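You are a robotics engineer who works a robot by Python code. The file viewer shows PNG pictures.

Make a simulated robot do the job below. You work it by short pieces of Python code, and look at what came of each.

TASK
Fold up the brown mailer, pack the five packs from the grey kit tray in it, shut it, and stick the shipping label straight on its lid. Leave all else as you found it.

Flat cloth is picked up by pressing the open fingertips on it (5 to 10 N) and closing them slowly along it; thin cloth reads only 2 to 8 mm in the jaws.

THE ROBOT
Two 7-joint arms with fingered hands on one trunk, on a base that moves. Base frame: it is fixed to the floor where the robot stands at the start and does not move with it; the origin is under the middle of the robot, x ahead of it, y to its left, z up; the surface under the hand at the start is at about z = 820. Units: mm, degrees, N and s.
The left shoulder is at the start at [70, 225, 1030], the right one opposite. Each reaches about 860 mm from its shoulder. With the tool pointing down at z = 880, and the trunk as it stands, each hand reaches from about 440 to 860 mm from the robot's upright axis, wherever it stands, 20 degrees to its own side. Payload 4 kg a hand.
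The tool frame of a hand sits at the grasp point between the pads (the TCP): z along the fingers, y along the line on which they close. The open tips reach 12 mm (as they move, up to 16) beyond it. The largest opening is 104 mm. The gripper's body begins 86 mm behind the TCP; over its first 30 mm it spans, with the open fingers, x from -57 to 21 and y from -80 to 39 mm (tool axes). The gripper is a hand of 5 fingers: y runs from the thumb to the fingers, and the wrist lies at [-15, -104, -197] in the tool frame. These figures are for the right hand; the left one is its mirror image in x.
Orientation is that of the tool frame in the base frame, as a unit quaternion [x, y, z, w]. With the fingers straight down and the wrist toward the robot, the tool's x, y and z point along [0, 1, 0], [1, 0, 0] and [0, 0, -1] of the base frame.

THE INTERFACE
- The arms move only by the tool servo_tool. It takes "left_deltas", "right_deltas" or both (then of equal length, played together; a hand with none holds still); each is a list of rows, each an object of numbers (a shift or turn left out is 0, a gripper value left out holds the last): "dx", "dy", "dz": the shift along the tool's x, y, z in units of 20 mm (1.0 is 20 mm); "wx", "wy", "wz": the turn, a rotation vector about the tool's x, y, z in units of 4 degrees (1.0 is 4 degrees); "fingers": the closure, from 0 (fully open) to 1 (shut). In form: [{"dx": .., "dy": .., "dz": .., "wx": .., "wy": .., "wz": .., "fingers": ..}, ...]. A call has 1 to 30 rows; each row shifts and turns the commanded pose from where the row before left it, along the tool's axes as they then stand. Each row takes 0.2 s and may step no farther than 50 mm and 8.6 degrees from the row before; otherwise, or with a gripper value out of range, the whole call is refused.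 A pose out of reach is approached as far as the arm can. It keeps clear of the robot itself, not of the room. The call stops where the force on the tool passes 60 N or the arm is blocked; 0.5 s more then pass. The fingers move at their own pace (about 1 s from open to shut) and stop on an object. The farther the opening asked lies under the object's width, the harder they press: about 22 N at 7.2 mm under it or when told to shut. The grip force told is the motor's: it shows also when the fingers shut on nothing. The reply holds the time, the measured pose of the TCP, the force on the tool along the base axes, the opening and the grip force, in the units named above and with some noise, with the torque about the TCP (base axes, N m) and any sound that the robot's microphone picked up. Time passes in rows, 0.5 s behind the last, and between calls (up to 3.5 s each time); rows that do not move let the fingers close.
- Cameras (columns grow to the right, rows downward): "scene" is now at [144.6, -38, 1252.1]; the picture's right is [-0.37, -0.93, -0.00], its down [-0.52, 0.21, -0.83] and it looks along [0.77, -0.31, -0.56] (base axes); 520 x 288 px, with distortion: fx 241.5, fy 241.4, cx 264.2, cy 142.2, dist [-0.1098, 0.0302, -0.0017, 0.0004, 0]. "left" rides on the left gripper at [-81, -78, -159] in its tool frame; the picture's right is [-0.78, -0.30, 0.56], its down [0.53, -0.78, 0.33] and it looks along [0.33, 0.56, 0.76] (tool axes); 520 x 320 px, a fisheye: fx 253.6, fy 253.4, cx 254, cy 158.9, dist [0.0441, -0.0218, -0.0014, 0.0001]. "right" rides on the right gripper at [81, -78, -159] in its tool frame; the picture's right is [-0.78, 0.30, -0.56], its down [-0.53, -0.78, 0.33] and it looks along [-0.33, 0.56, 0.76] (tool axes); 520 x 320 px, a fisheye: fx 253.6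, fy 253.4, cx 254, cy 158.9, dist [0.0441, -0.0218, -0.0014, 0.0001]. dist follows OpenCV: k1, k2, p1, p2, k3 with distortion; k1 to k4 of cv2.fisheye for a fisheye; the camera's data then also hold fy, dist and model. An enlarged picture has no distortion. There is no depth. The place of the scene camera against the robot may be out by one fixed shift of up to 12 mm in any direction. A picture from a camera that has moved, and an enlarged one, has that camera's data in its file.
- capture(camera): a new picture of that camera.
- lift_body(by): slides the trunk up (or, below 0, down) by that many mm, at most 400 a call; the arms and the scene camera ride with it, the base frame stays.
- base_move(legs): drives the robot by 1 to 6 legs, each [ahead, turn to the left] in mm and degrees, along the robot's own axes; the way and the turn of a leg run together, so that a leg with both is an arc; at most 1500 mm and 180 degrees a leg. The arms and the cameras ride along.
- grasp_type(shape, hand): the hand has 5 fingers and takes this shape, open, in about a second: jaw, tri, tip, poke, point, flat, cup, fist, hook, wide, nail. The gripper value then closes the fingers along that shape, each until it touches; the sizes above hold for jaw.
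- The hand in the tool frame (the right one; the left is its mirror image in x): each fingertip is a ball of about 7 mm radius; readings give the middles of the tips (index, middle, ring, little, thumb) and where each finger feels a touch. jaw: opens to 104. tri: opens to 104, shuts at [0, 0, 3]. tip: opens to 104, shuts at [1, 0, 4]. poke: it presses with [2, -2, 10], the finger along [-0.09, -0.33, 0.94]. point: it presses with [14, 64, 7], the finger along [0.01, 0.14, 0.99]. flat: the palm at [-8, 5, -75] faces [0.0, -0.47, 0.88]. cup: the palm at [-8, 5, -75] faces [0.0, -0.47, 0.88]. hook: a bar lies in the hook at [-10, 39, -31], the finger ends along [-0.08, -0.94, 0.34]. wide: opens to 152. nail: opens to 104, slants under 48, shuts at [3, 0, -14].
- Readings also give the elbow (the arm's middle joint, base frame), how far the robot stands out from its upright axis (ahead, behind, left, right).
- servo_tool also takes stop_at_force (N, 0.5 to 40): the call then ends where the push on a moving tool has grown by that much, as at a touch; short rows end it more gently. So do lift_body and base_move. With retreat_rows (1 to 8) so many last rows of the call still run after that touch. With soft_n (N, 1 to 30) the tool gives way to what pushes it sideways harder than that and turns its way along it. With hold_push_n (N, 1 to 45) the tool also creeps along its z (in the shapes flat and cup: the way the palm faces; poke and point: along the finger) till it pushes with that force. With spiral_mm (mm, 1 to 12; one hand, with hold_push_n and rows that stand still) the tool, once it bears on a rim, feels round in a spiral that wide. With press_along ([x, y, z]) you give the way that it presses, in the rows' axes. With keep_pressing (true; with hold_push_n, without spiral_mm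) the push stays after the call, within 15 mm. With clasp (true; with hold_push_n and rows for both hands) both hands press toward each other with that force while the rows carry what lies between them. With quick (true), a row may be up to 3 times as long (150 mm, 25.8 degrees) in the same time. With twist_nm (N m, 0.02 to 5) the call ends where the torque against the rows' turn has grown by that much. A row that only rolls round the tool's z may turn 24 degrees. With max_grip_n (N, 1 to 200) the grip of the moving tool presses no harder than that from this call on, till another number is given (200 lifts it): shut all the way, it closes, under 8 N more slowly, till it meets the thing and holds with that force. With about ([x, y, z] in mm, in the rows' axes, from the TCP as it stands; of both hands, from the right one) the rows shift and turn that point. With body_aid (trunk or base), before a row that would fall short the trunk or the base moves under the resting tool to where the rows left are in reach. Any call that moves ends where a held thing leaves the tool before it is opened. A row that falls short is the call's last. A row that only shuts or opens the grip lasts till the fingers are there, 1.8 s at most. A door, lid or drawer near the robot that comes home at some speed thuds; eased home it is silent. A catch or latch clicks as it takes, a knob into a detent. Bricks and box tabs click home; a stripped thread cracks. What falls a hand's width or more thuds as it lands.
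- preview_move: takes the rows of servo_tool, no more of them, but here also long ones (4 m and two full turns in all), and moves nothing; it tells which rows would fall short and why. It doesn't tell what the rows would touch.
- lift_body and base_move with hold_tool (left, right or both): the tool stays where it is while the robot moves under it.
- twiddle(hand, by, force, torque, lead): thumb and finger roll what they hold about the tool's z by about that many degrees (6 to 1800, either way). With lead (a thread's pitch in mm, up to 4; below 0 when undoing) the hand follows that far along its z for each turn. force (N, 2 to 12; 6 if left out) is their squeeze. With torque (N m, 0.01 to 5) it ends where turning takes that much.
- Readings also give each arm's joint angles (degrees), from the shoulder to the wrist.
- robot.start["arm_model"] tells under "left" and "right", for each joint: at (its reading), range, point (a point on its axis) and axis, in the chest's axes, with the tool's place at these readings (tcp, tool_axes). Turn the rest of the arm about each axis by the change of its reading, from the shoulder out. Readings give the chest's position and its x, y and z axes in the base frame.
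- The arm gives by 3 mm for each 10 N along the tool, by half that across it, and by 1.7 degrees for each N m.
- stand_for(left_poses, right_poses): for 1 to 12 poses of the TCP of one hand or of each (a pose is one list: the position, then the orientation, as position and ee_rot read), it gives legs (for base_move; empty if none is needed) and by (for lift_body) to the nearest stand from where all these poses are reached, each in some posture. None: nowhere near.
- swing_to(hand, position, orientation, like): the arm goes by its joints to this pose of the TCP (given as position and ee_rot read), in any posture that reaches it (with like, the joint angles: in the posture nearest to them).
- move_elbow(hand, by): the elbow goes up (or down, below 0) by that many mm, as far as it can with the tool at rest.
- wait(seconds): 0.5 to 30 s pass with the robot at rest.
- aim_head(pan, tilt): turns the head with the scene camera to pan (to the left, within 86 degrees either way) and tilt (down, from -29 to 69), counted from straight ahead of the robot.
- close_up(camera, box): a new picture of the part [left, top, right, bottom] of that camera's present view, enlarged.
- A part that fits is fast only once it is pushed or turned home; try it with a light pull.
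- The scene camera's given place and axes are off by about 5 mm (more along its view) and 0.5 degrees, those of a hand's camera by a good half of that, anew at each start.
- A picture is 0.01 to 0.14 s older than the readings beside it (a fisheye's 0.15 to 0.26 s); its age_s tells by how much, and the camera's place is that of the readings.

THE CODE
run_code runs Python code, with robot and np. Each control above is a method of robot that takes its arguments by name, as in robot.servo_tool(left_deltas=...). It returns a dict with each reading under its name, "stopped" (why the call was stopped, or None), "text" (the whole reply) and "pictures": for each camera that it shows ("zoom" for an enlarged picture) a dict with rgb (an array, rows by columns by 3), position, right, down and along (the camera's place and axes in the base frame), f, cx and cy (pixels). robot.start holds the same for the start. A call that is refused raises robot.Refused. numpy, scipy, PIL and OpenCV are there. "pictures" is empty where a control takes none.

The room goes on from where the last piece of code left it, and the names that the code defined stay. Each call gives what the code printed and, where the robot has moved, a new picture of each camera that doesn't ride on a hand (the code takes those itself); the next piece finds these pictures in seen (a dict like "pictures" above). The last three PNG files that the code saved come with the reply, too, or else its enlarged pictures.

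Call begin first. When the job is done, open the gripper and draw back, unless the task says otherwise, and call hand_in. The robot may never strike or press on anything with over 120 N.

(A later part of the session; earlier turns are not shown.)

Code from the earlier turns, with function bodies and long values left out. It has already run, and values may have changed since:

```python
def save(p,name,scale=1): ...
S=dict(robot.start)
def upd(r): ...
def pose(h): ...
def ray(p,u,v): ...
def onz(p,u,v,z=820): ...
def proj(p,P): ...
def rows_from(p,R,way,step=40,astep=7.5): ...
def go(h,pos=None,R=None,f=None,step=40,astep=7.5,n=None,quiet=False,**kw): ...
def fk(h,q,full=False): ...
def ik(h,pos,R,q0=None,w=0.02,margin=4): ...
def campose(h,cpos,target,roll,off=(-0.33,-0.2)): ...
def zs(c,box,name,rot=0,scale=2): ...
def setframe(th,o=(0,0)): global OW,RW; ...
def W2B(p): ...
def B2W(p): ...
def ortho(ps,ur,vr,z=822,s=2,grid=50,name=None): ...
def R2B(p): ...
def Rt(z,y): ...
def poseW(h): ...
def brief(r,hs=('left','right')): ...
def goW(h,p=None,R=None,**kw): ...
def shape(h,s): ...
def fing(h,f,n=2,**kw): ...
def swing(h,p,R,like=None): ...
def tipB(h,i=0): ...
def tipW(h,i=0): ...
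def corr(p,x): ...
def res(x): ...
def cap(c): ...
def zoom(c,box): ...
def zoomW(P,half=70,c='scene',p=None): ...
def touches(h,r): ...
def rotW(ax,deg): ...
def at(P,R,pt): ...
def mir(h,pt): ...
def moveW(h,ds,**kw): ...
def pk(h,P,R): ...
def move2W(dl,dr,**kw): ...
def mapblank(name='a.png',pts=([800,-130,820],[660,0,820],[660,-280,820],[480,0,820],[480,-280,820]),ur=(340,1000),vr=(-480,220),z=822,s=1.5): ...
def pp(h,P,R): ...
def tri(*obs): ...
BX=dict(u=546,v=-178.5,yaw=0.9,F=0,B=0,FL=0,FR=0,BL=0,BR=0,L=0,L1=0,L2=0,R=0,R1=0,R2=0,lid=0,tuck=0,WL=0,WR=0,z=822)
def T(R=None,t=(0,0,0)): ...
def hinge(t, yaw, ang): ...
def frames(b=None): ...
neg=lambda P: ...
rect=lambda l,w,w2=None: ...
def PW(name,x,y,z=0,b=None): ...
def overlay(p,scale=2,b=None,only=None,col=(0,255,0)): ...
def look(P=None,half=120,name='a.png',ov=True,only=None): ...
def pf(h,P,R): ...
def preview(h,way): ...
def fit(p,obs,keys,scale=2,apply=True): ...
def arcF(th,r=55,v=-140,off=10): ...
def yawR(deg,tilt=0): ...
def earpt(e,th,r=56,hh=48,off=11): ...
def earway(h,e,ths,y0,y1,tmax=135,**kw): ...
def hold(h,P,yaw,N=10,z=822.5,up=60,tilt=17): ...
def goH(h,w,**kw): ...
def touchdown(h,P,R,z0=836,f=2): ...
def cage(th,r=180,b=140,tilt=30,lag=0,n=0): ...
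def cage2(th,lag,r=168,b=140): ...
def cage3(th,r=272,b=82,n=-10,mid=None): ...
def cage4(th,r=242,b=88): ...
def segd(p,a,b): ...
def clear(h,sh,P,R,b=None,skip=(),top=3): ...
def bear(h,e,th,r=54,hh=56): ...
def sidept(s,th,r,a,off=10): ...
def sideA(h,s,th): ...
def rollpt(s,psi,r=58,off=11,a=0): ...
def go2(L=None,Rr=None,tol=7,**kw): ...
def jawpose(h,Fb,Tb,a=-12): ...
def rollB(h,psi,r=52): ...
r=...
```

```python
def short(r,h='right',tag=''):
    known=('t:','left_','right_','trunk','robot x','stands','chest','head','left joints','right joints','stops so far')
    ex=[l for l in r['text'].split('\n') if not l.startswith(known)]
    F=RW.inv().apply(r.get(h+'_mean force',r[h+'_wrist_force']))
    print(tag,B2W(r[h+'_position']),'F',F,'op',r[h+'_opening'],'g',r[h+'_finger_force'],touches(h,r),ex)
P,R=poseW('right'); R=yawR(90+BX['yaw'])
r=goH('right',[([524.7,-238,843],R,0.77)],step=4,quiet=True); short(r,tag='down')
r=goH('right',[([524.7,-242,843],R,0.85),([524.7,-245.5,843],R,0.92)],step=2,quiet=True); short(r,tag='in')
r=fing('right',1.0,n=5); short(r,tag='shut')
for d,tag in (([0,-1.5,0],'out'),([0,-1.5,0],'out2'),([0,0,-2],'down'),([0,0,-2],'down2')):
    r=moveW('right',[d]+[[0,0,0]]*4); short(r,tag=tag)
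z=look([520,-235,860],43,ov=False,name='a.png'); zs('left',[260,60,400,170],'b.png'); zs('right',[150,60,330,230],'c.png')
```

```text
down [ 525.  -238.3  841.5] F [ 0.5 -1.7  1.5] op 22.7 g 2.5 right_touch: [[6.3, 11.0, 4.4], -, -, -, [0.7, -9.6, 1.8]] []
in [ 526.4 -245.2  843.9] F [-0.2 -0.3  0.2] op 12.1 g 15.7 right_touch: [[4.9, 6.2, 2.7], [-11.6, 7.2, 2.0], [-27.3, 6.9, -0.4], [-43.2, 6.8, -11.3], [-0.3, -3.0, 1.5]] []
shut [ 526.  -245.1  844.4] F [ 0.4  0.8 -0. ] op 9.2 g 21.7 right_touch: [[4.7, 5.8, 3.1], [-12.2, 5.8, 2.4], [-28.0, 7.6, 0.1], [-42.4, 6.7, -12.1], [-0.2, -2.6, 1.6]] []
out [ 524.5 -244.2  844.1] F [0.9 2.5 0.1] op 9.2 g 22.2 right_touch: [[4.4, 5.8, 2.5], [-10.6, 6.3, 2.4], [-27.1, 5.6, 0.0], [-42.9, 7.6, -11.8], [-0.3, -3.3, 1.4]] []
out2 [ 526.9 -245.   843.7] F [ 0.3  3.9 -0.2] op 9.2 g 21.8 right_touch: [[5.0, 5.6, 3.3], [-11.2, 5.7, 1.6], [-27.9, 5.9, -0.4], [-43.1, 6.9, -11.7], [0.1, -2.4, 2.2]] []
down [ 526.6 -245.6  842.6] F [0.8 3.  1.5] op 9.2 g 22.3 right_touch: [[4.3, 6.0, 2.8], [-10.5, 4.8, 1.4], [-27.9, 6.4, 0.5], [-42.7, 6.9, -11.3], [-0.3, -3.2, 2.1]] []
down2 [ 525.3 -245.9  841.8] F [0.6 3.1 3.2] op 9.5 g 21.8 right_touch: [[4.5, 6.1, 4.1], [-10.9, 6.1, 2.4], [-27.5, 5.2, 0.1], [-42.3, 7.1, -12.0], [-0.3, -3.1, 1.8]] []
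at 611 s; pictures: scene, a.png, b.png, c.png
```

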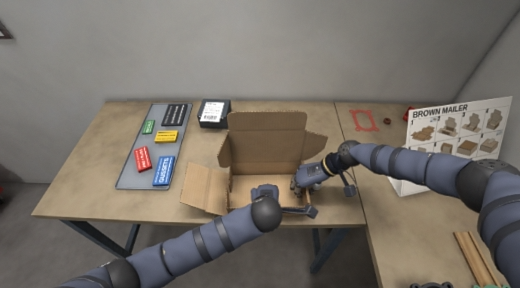

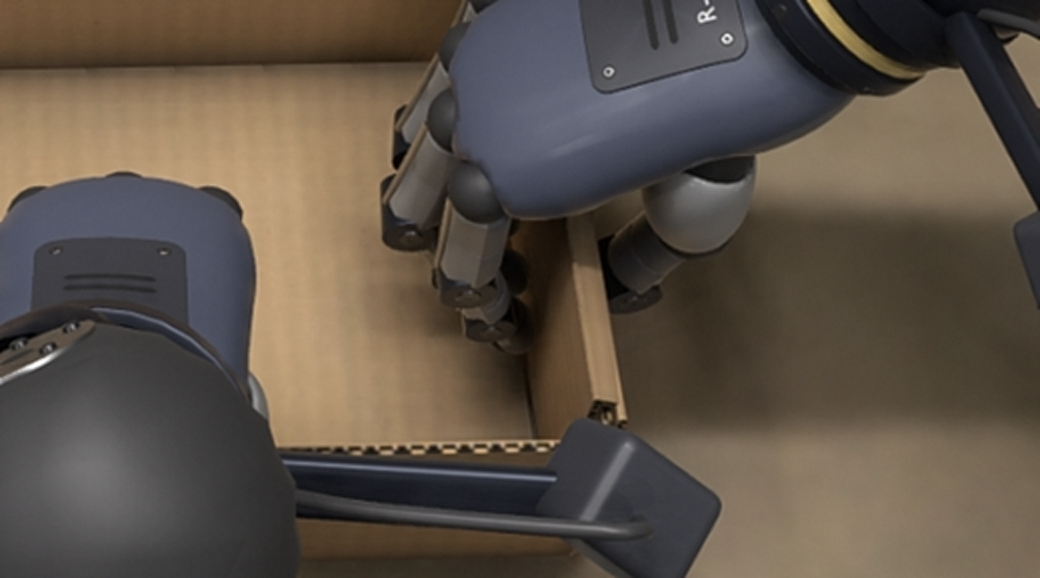

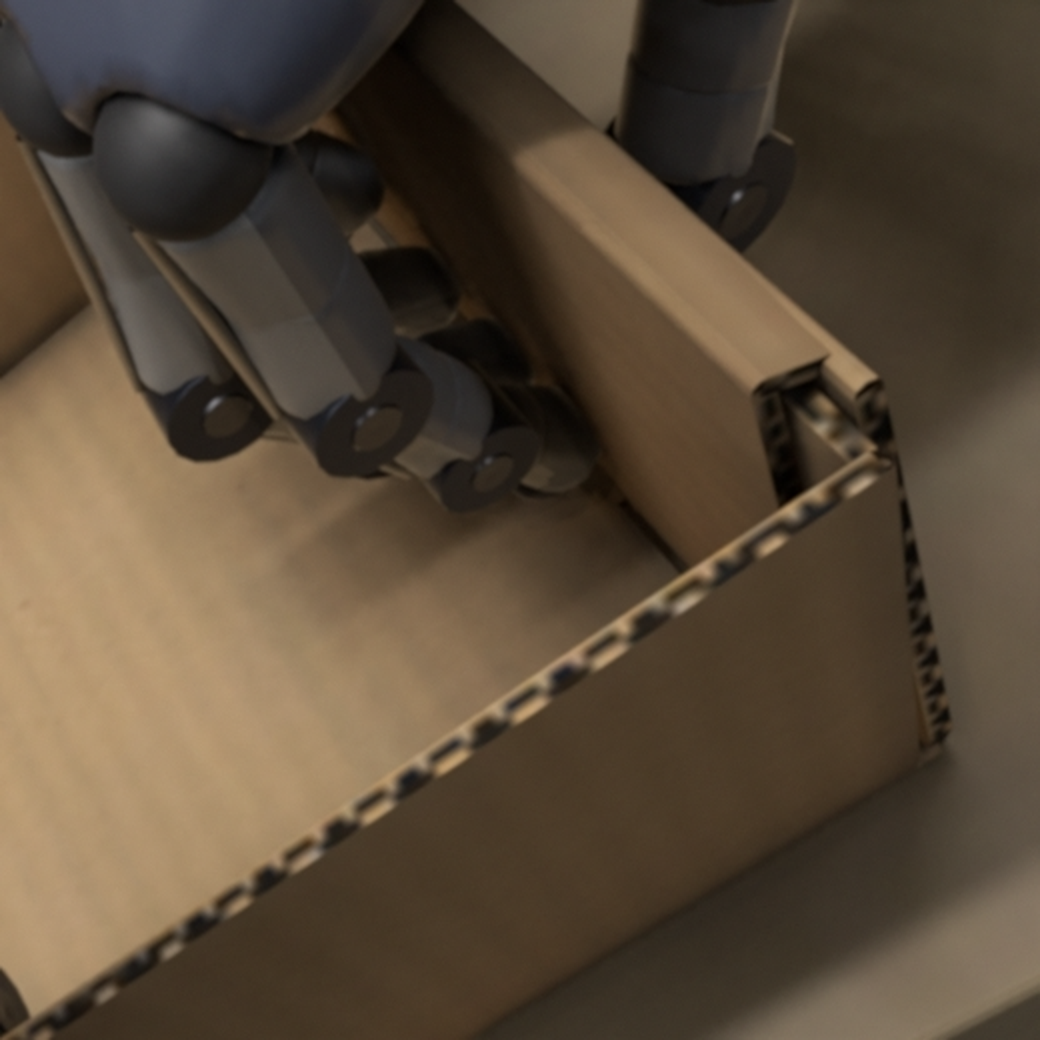

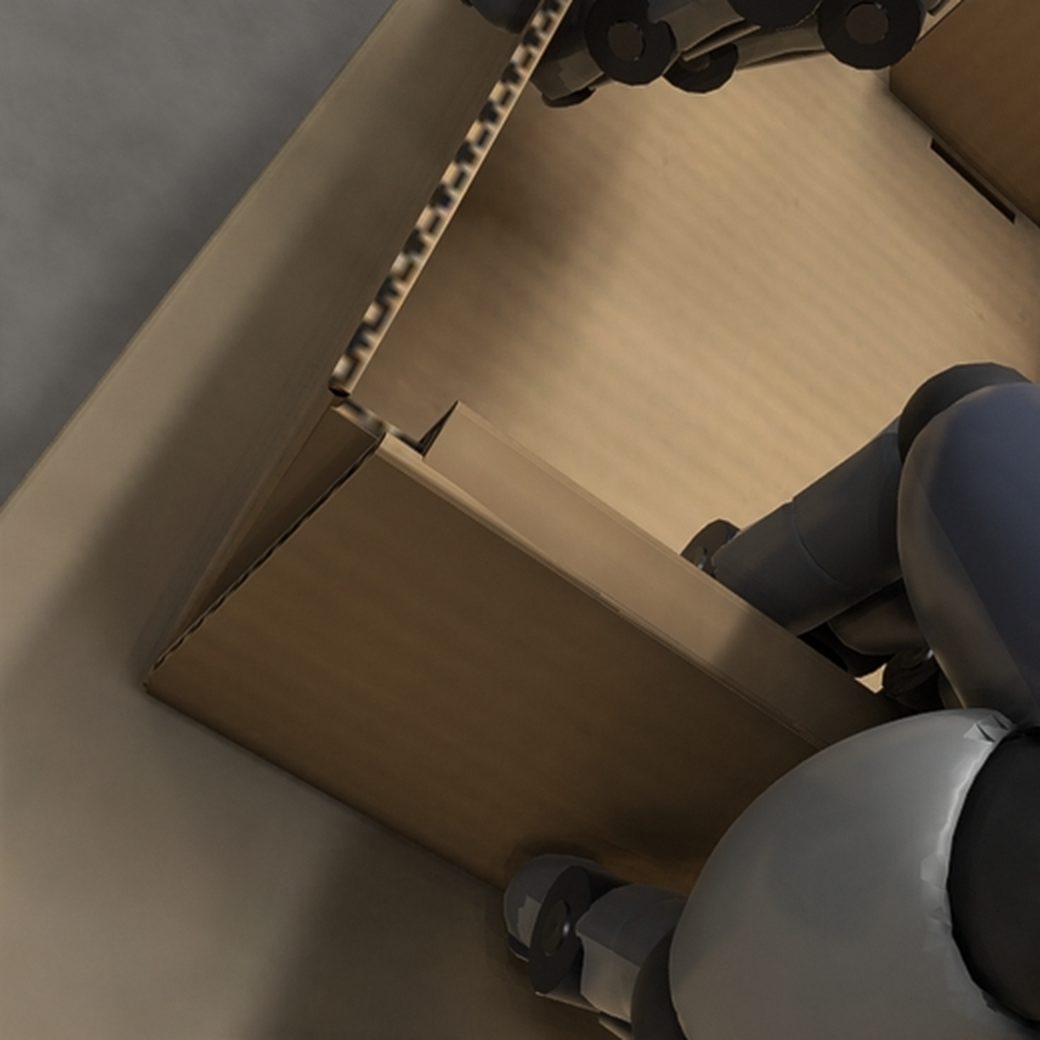

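```python
r=moveW('right',[[0,2,2.5]]+[[0,0,0]]*2); short(r,tag='relax')
r=upd(robot.servo_tool(right_deltas=[{'fingers':0.85,'dy':0.05},{'fingers':0.8,'dy':0.05},{'fingers':0.72,'dy':0.1},{},{},{}])); short(r)
z=look([520,-235,860],43,ov=False,name='a.png'); zs('left',[260,60,400,170],'b.png')
```

```text
relax [ 525.8 -245.9  842.2] F [1.8 1.4 0.5] op 8.3 g 22.4 right_touch: [[7.1, 5.2, 4.1], [-12.1, 6.0, 2.2], [-28.2, 5.9, -1.4], [-42.9, 6.0, -12.7], [0.0, -4.4, 2.6]] []
 [ 525.8 -241.9  844.3] F [-0.1  0.1  0.6] op 31.9 g 0.1 right_touch: [[5.8, 17.3, 6.0], -, -, -, -] []
at 614 s; pictures: scene, a.png, b.png
```

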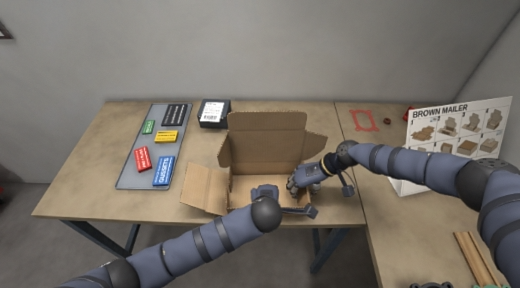

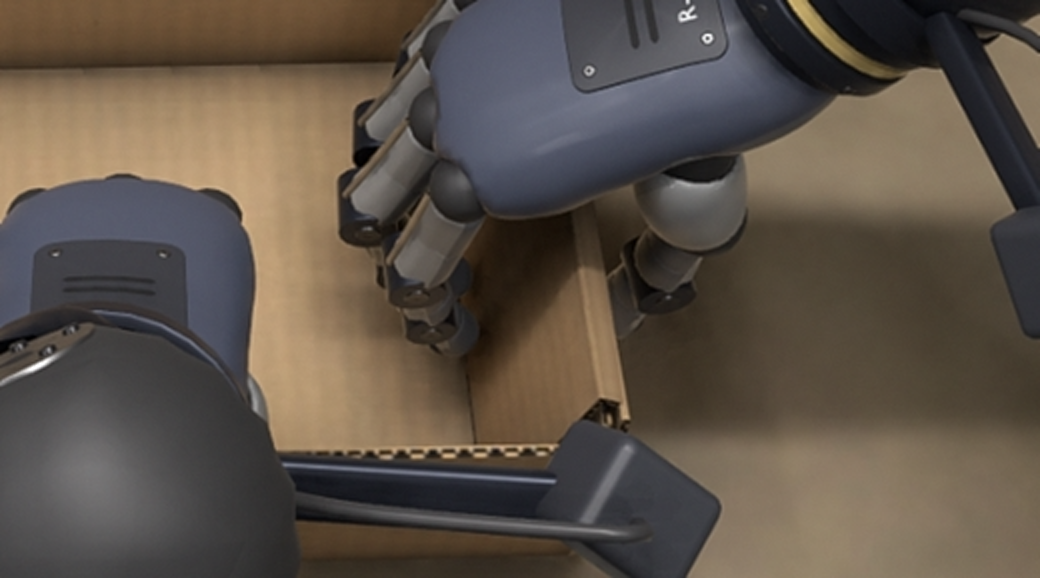

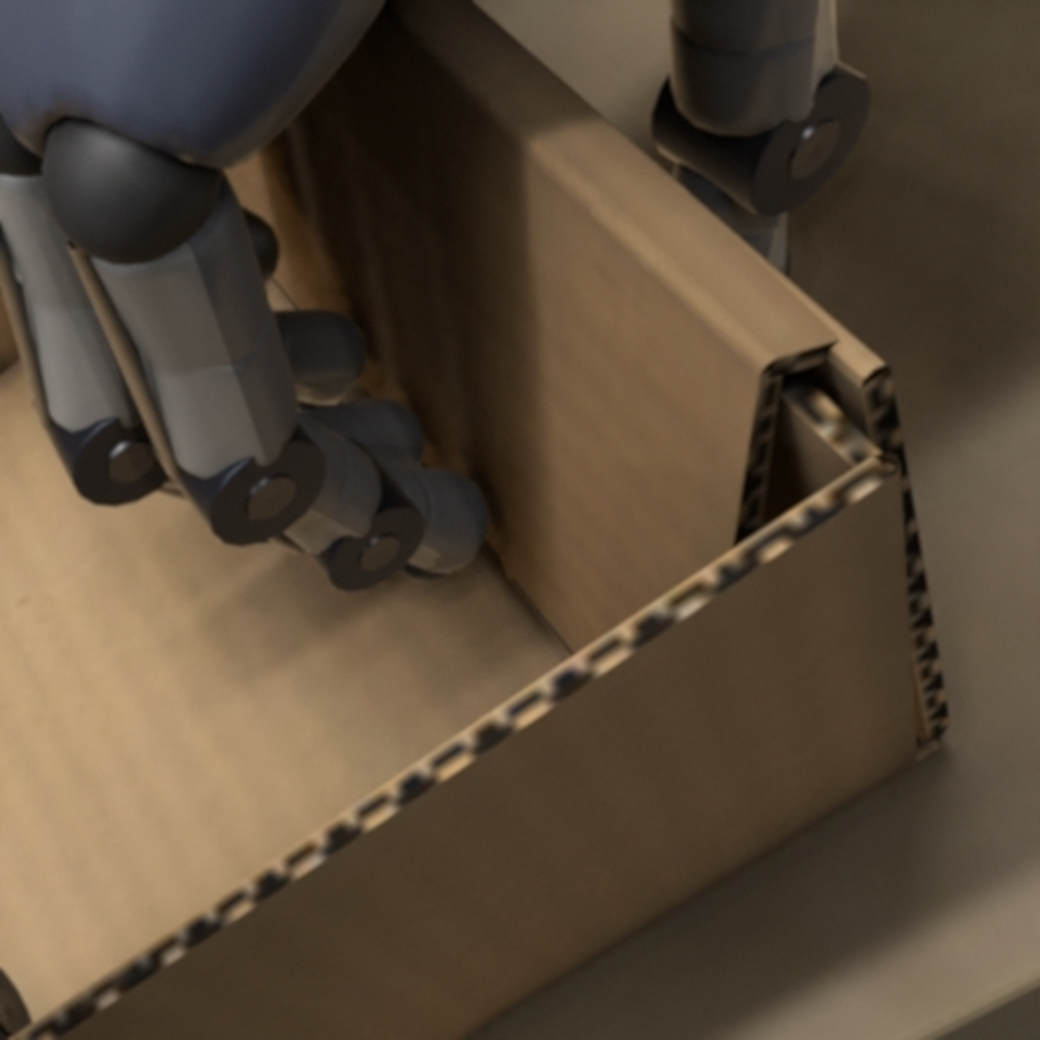

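```python
R=yawR(90+BX['yaw'],8)
r=goH('right',[([525,-244,843],R,0.84)],step=3,astep=3,quiet=True); short(r,tag='tilt')
for i in range(7):
    r=moveW('right',[[0,0,-1.5]]+[[0,0,0]]*3); short(r,tag=i)
    if r['right_mean force'][2]>5: break
print(tipW('right',0),tipW('right',1),tipW('right',4))
zs('left',[220,20,400,170],'b.png'); zs('right',[200,80,380,260],'c.png')
```

```text
tilt [ 524.9 -246.2  839.6] F [-0.3 -2.5  0.1] op 17.4 g 10.7 right_touch: [[6.4, 5.4, 2.5], [-11.0, 7.1, 0.8], -, [-42.2, 9.9, -13.4], [0.8, -2.1, 0.8]] []
0 [ 524.7 -243.4  839.9] F [-0.3  0.1  0.9] op 14.9 g 0.9 right_touch: [[6.1, 7.1, 3.5], -, -, [-42.5, 9.2, -13.4], -] []
1 [ 524.9 -242.6  839.5] F [0.  1.  0.5] op 15.5 g 0.4 right_touch: [[6.5, 7.0, 4.1], -, -, -, -] []
2 [ 525.5 -243.9  837. ] F [-0.3  1.4  0.8] op 15.0 g 0.0 right_touch: [-, [-10.7, 9.6, 4.1], -, -, -] ['stopped in row 3 (right hand): the held thing left the tool; the commanded pose is now the measured one']
3 [ 524.1 -243.5  837.4] F [0.1 0.7 0.3] op 15.0 g 0.1 right_touch: [-, [-11.2, 8.6, 3.4], -, -, -] []
4 [ 525.6 -243.5  834.5] F [-0.1  0.4  1. ] op 18.6 g 0.0 right_touch: [-, [-10.8, 8.7, 2.4], -, -, -] []
5 [ 525.7 -243.4  834.9] F [-0.7 -0.4  4.4] op 15.0 g 0.1 right_touch: [-, [-10.7, 9.0, 4.1], -, -, [4.3, -19.7, 11.6]] []
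6 [ 525.8 -243.2  834.5] F [-0.1 -1.   6.5] op 17.2 g 0.0 right_touch: [-, [-11.8, 8.6, 3.4], -, -, [4.2, -19.3, 12.1]] []
[ 519.5 -227.7  832.2] [ 536.1 -227.1  832.8] [ 526.2 -258.4  828.9]
at 622 s; pictures: scene, b.png, c.png
```

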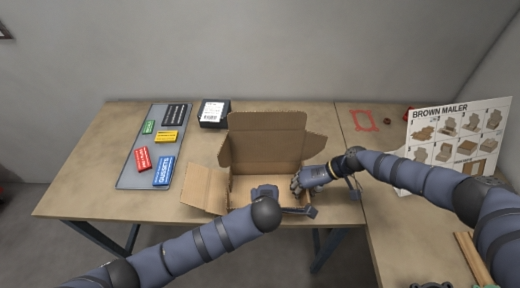

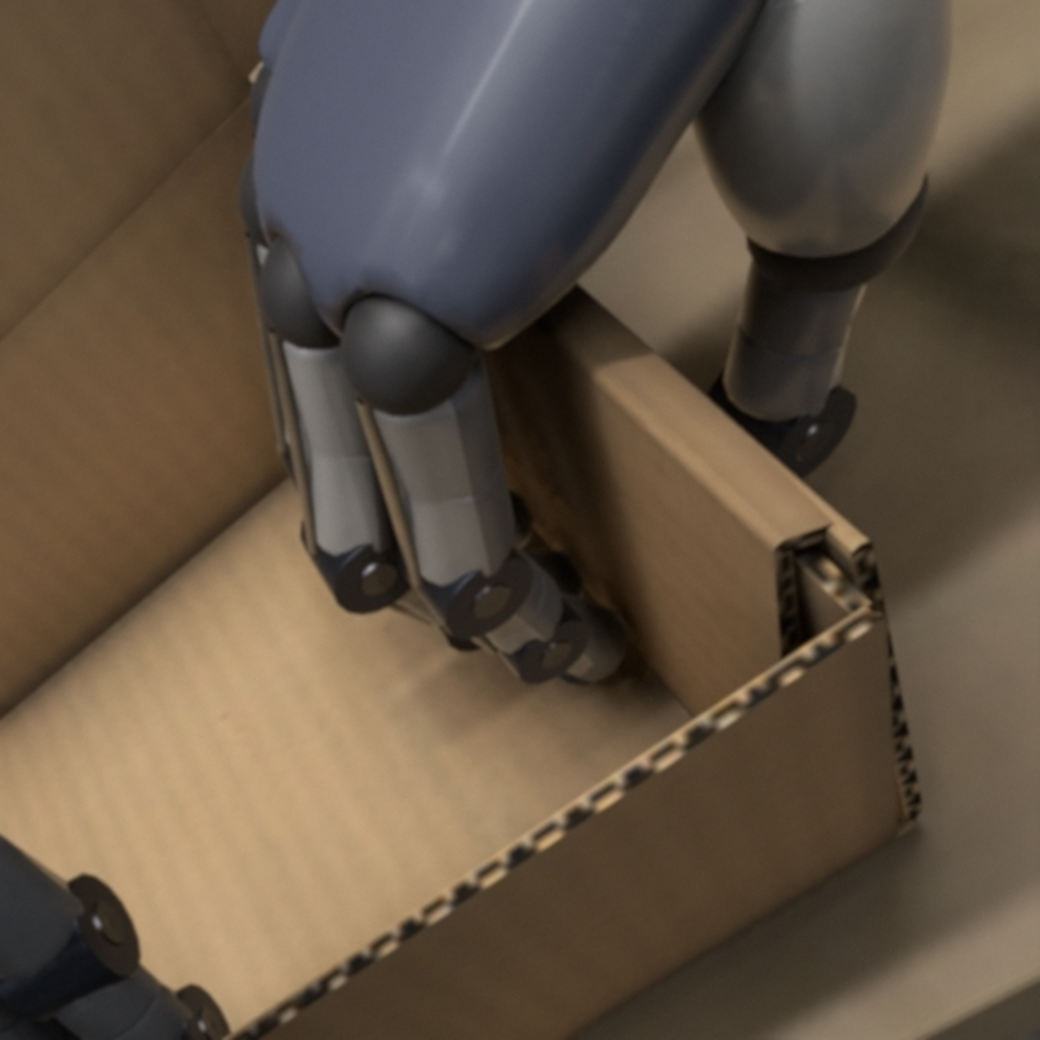

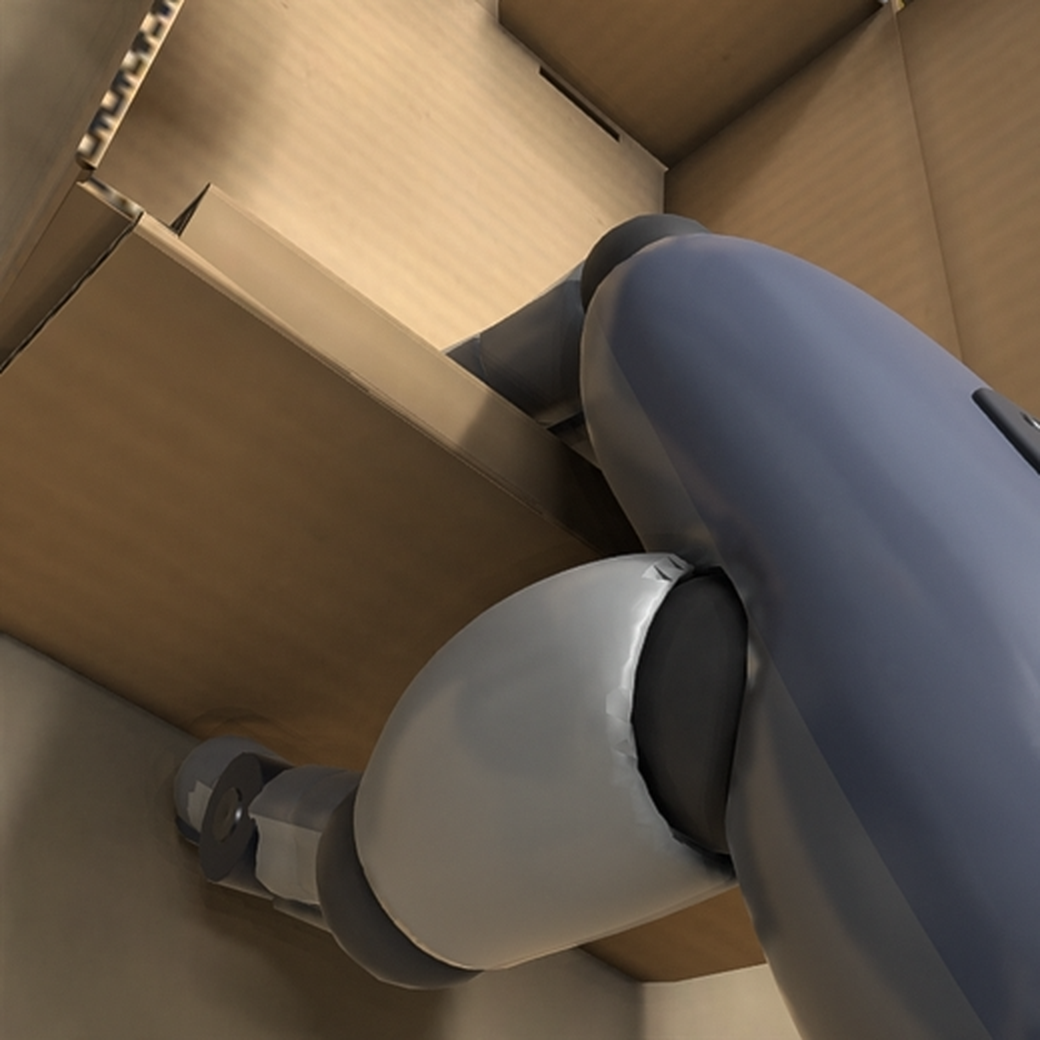

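```python
R=yawR(90+BX['yaw'],3)
r=goH('right',[([525,-245,839],R)],step=3,astep=3,quiet=True); short(r,tag='up')
r=fing('right',1.0,n=5,max_grip_n=200); short(r,tag='shut')
r=moveW('right',[[0,-1,0]]+[[0,0,0]]*3); short(r,tag='out')
for i in range(4):
    r=moveW('right',[[0,0,-2]]+[[0,0,0]]*3); short(r,tag=i)
zs('left',[260,60,400,170],'b.png'); z=look([520,-235,860],43,ov=False,name='a.png')
```

```text
up [ 524.6 -245.3  835.2] F [0.  0.9 0.7] op 17.3 g 0.0 right_touch: [-, [-11.0, 9.6, 3.9], -, -, -] []
shut [ 523.9 -247.1  835.3] F [ 0.1 -0.7  0. ] op 8.4 g 22.1 right_touch: [[6.1, 6.0, 3.7], [-10.4, 6.7, 2.0], [-26.9, 7.7, -0.3], [-42.1, 7.3, -12.2], [-0.3, -3.6, 2.1]] []
out [ 523.9 -247.   835.4] F [ 0.2 -2.1  0.1] op 8.4 g 21.5 right_touch: [[6.2, 5.9, 3.0], [-10.7, 6.7, 1.9], [-26.9, 6.8, -0.8], [-44.3, 8.0, -12.4], [-0.3, -2.8, 1.6]] []
0 [ 524.1 -247.   835. ] F [-0.8 -0.8  0.8] op 8.4 g 22.2 right_touch: [[6.4, 5.2, 3.1], [-11.0, 7.2, 2.2], [-26.5, 7.2, 0.1], [-42.9, 8.2, -11.8], [-0.1, -3.0, 1.7]] []
1 [ 523.6 -246.1  833.5] F [-2.1 -2.3  7.1] op 7.8 g 22.1 right_touch: [[6.5, 6.2, 3.6], [-10.6, 5.9, 1.8], [-27.4, 6.4, -1.1], [-43.5, 7.4, -11.8], [-0.3, -3.2, 3.0]] []
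2 [ 523.7 -246.1  833.2] F [-2.5 -3.1 10.8] op 7.8 g 21.9 right_touch: [[5.6, 6.6, 2.3], [-11.5, 6.6, 2.1], [-27.4, 7.5, -1.2], [-43.5, 8.5, -12.3], [-0.3, -2.7, 2.4]] []
3 [ 523.4 -246.1  834.2] F [-3.2 -4.2 14.8] op 7.9 g 21.8 right_touch: [[6.3, 5.4, 3.4], [-10.8, 5.8, 1.8], [-27.3, 6.9, -1.3], [-43.1, 6.4, -12.8], [0.9, -2.9, 3.2]] []
at 630 s; pictures: scene, b.png, a.png
```

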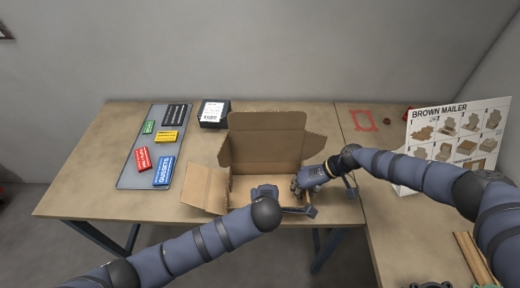

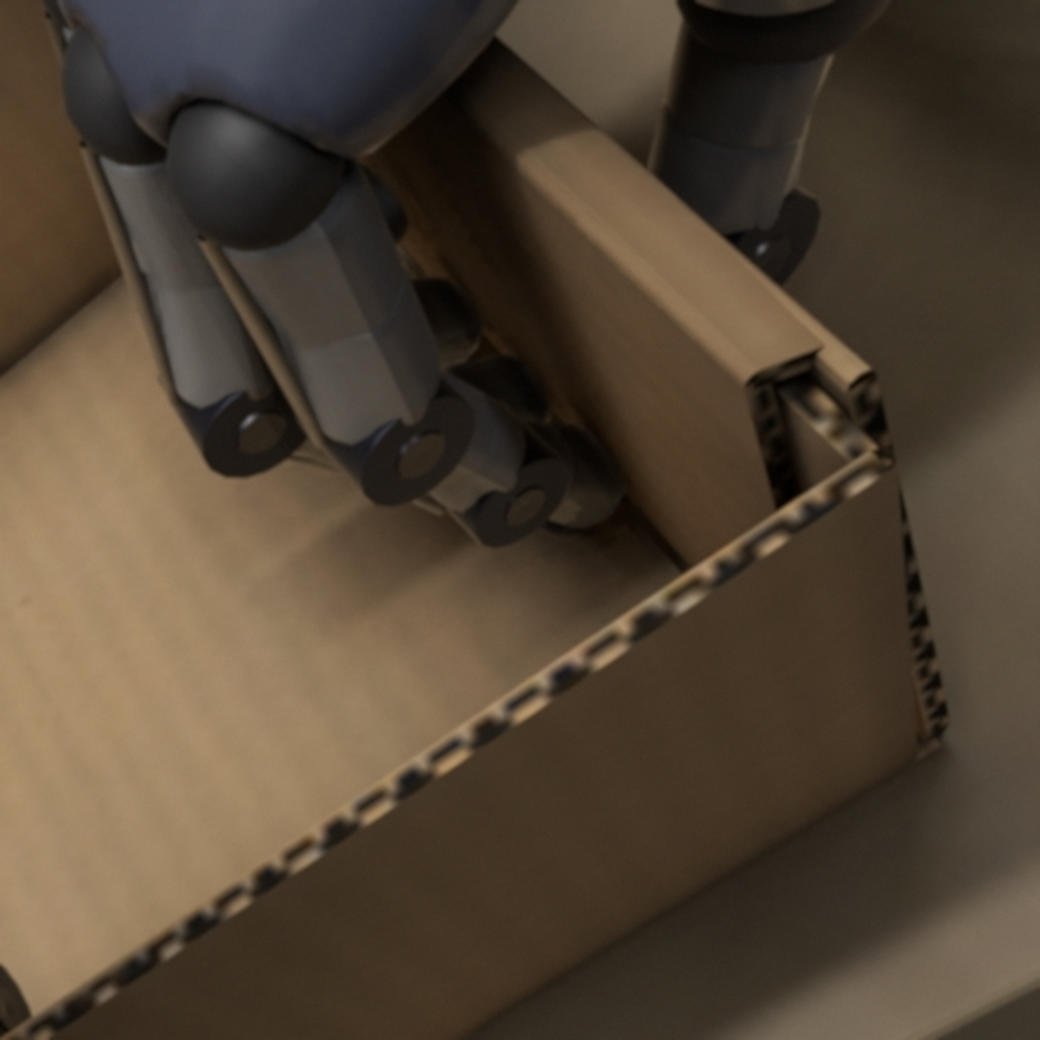

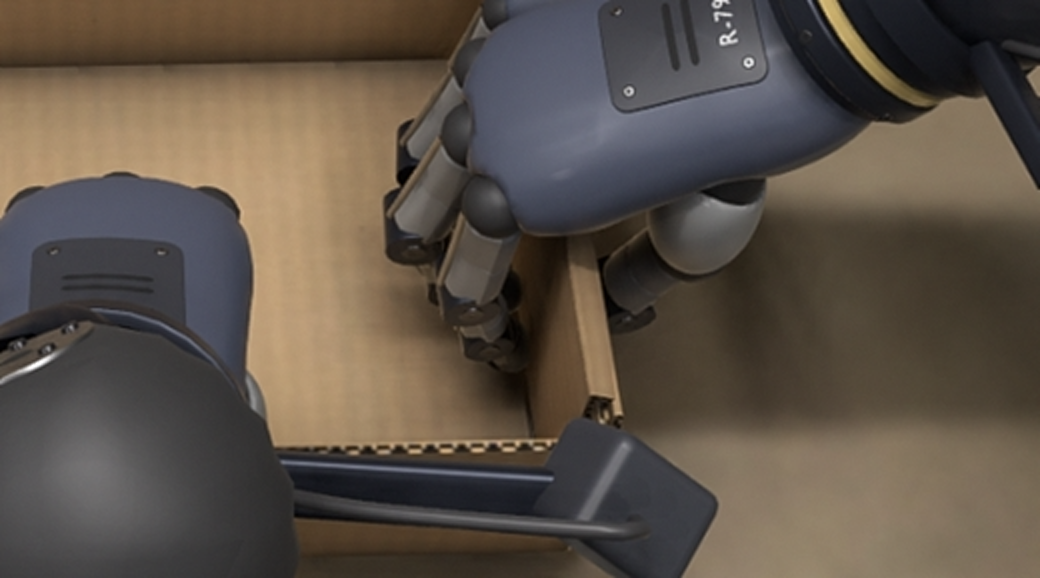

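```python
r=moveW('right',[[0,0,3],[0,0,3]]); r=fing('right',0.8,n=3)
R=yawR(90+BX['yaw'],0)
r=goH('right',[([524,-243,846],R),([549,-243,846],R)],step=5,quiet=True); short(r,tag='moved')
r=upd(robot.servo_tool(left_deltas=[{'dy':0.05}]*3+[{}]*3,hold_push_n=12,keep_pressing=True)); short(r,'left',tag='wall')
r=goH('right',[([549,-245,846],R)],step=2,quiet=True)
r=fing('right',1.0,n=5,max_grip_n=12); short(r,tag='shut')
zs('left',[260,60,400,170],'b.png')
r=fing('left',0.65,n=4); P,Rl_=poseW('left')
goH('left',[(P+[0,0,70],Rl_)],step=15,quiet=True)
goH('left',[([430,-110,960],yawR(-25))],quiet=True); shape('left','point')
z=look([520,-200,880],70,ov=False,name='a.png')
```

```text
moved [ 548.5 -244.5  846.2] F [-0.6  1.1  0. ] op 22.5 g 0.2 right_touch: [-, [-11.4, 11.9, 4.3], -, -, -] []
wall [ 460.6 -135.6  872.1] F [-2.8  1.7 12.7] op 0.2 g 21.9 left_touch: [[-5.2, -1.8, 3.6], [9.3, -2.6, 3.9], [27.9, -2.7, 1.6], [42.7, -4.5, -12.3], [-0.2, -4.8, 2.6]] []
shut [ 548.9 -246.7  843.8] F [-0.  -0.3  0.1] op 10.8 g 11.8 right_touch: [[6.2, 7.6, 3.6], [-11.0, 5.8, 3.1], [-28.3, 6.9, 0.1], [-42.5, 7.8, -12.2], [-0.1, -2.3, 1.7]] []
at 646 s; pictures: scene, b.png, a.png
```

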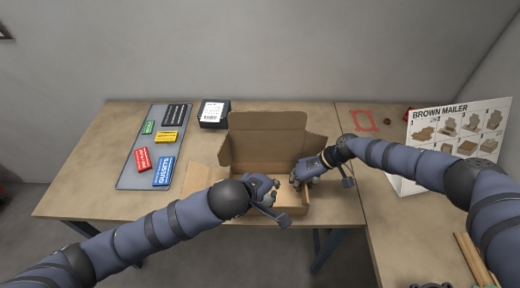

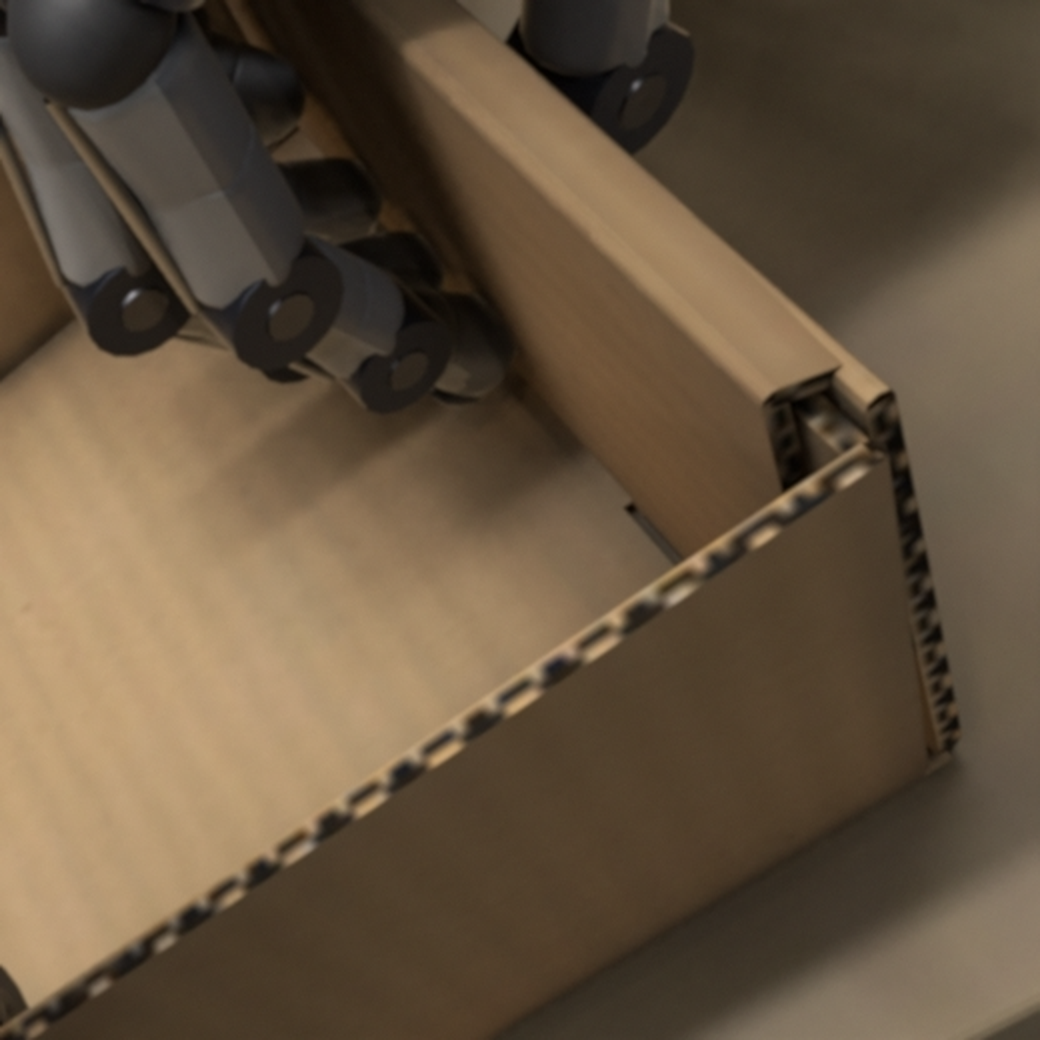

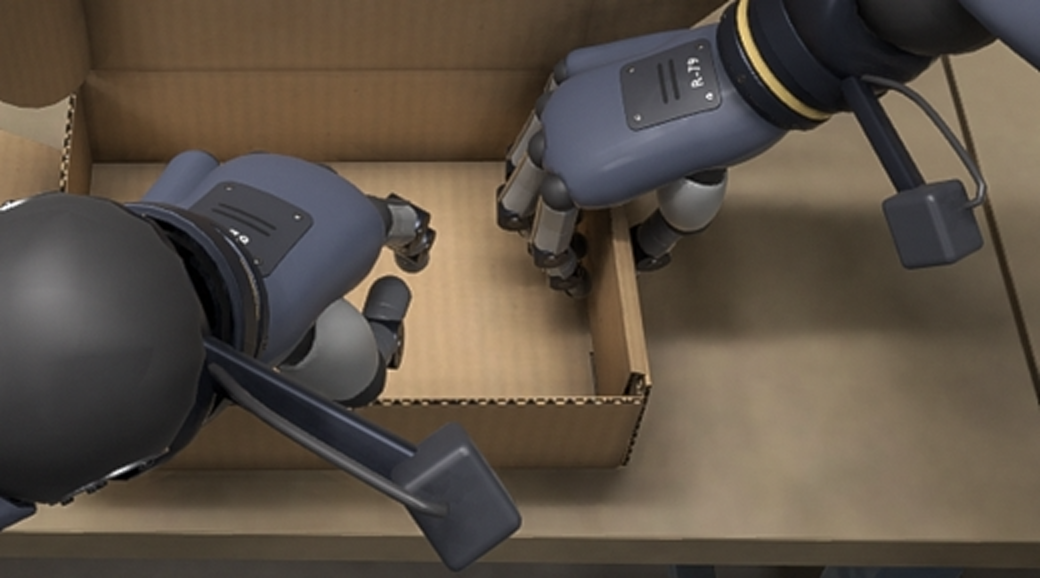

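```python
e1=B2W(onz(z,631/2,372/2,905)); e2=B2W(onz(z,647/2,372/2,903)); e3=B2W(onz(z,613/2,215/2,905)); print(e1,e2,e3)
Sp=np.array([478,e1[1]-3.5+ (e3[1]-e1[1])*(478-e1[0])/(e3[0]-e1[0]),905+8]); print(Sp)
Rl_=yawR(-35,0); tip=np.array(S['left_fingertips'][0]); print(tip)
goH('left',[(at(Sp+[-10,10,35],Rl_,tip),Rl_),(at(Sp+[0,0,8],Rl_,tip),Rl_)],step=12); print(tipW('left'))
r=moveW('left',[[0,0,-1.5]]*10,stop_at_force=3); short(r,'left'); print(tipW('left'))
z=look([500,-235,890],43,ov=False,name='a.png'); zs('right',[130,60,330,240],'b.png')
```

```text
[ 465.9 -241.   905. ] [ 467.  -247.8  903. ] [ 538.8 -240.9  905. ]
[ 478.  -244.5  913. ]
[-14.   66.4  -1.8]
t=648.2 stop=
  left W=[ 429.2 -195.5  918.1] F=[-0.6 -0.5  0.1] T=[0.01, -0.05, -0.02] open=0.0 g=0.1
  | right_touch: [[5.6, 6.7, 4.2], [-10.6, 7.0, 1.9], [-28.2, 6.2, -1.1], [-43.2, 7.5, -13.0], [0.0, -2.7, 2.1]]
[ 473.4 -243.3  917.6]
 [ 430.9 -195.8  909. ] F [-0.4 -0.7  1.8] op 0.0 g 0.1 left_touch: [[-12.4, 63.4, 6.2], -, -, -, -] ["stopped in row 10 (left hand): the force on the tool changed by as much as was asked; the commanded pose now lies on the row's line, as far along as the tool got"]
[ 475.2 -243.5  909.1]
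at 651 s; pictures: scene, a.png, b.png
```

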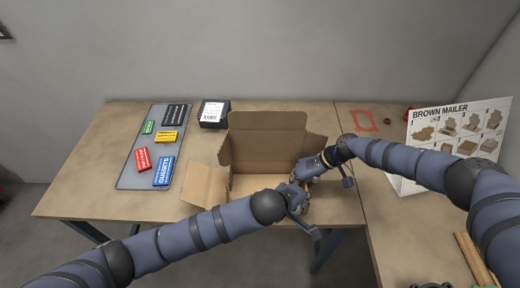

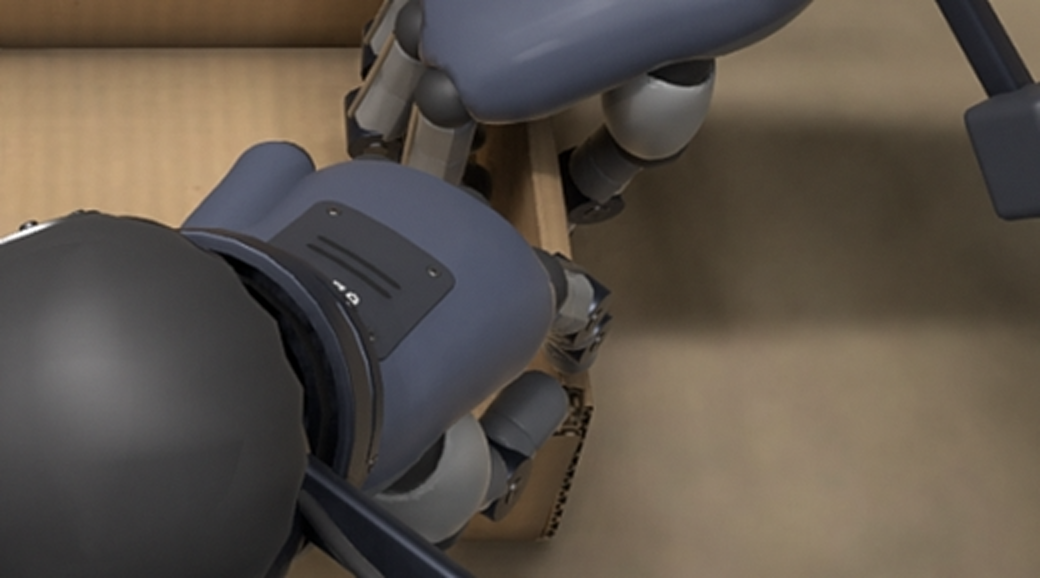

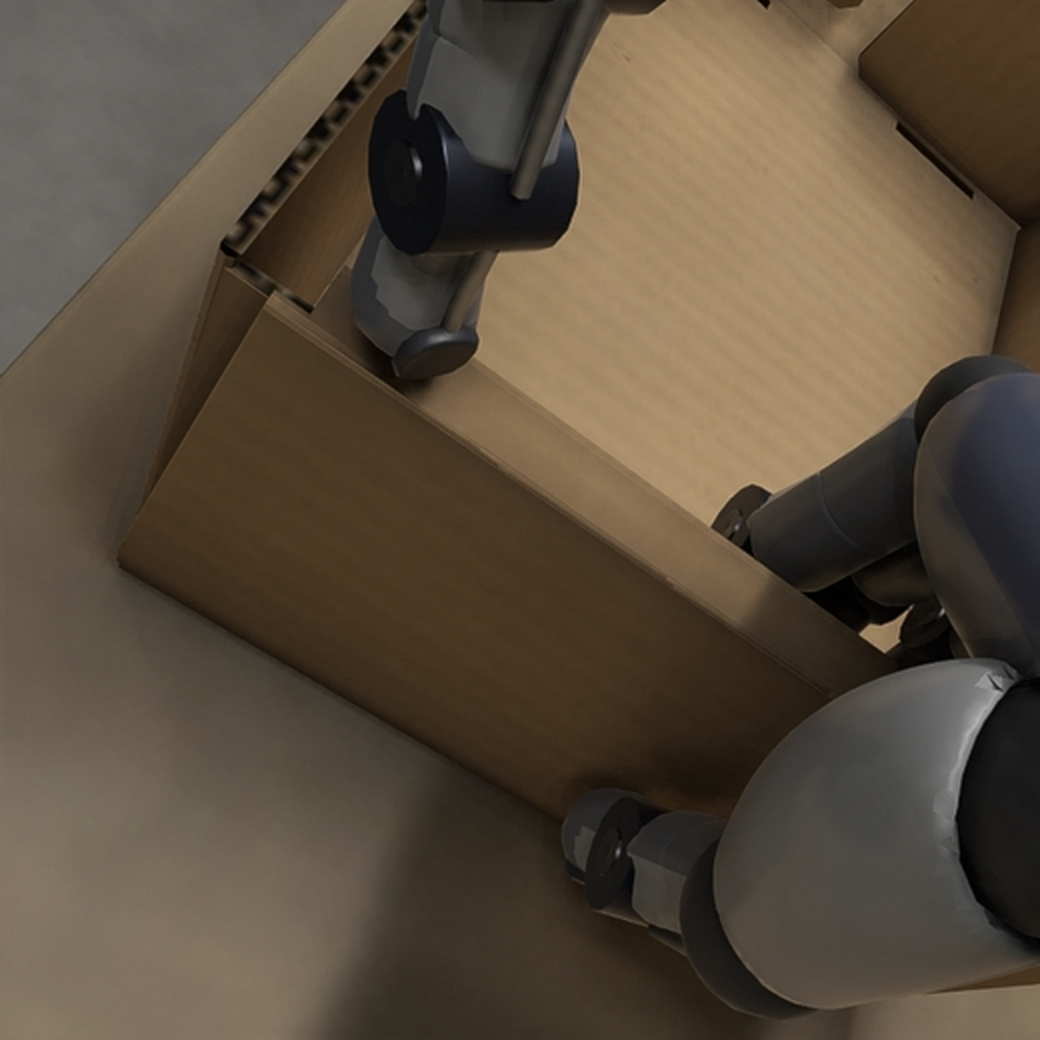

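```python
for i in range(9):
    r=moveW('left',[[0,0,-2]]+[[0,0,0]]*3); short(r,'left',tag=i); print('    ',tipW('left'),S['left_fingertips'][0],'right op',r['right_opening'])
    if r['left_mean force'][2]>24 or 'click' in r['text']: break
zs('right',[130,60,330,240],'b.png')
```

```text
0 [ 430.3 -197.4  908.6] F [-0.4 -0.4  3.1] op 96.0 g 0.1 left_touch: [[-12.9, 61.8, 3.7], -, -, -, -] []
     [ 473.4 -245.   909.5] [-14.2, 62.7, -0.1] right op 9.6
1 [ 430.5 -197.5  908.5] F [-0.6 -0.5  5.5] op 0.1 g 0.1 left_touch: [[-13.3, 62.5, 5.1], -, -, -, -] []
     [ 473.7 -244.9  909.3] [-13.9, 62.6, 0.4] right op 9.6
2 [ 431.1 -196.7  907. ] F [-0.3 -0.4  6.2] op 96.1 g 0.0 left_touch: [[-11.7, 61.6, 4.0], -, -, -, -] []
     [ 474.3 -244.1  908. ] [-13.9, 62.6, 0.4] right op 9.6
3 [ 431.4 -196.9  905.3] F [-0.7 -0.5  8.8] op 96.1 g 0.1 left_touch: [[-11.7, 62.6, 3.9], -, -, -, -] []
     [ 475.4 -244.4  906.5] [-13.3, 63.4, 0.6] right op 9.1
4 [ 432.  -197.2  904.8] F [-0.9 -0.6 10.9] op 0.1 g 0.1 left_touch: [[-13.7, 62.5, 4.2], -, -, -, -] []
     [ 475.4 -245.4  907.7] [-14.3, 63.4, -0.7] right op 9.1
5 [ 432.1 -199.4  903.1] F [-0.5 -1.2 12.2] op 0.1 g 0.1 left_touch: [[-12.8, 62.5, 3.0], -, -, -, -] []
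     [ 476.3 -247.8  906.5] [-14.1, 64.1, -1.3] right op 9.0
6 [ 431.8 -199.9  903. ] F [-0.8 -1.7 14.2] op 0.1 g 0.1 left_touch: [[-12.0, 62.8, 3.6], -, -, -, -] []
     [ 476.6 -248.   905.4] [-13.7, 64.3, 0.1] right op 9.0
7 [ 432.4 -200.2  902.1] F [-0.5 -2.4 16.1] op 96.0 g 0.1 left_touch: [[-12.7, 62.4, 2.3], -, -, -, -] []
     [ 476.3 -248.3  905.1] [-14.0, 63.7, -0.3] right op 9.0
8 [ 432.3 -201.4  902.4] F [-1.  -2.1 17.5] op 0.0 g 0.0 left_touch: [[-13.8, 61.6, 2.7], -, -, -, -] []
     [ 476.3 -249.4  905.8] [-14.0, 63.7, -0.3] right op 9.0
at 660 s; pictures: scene, b.png
```

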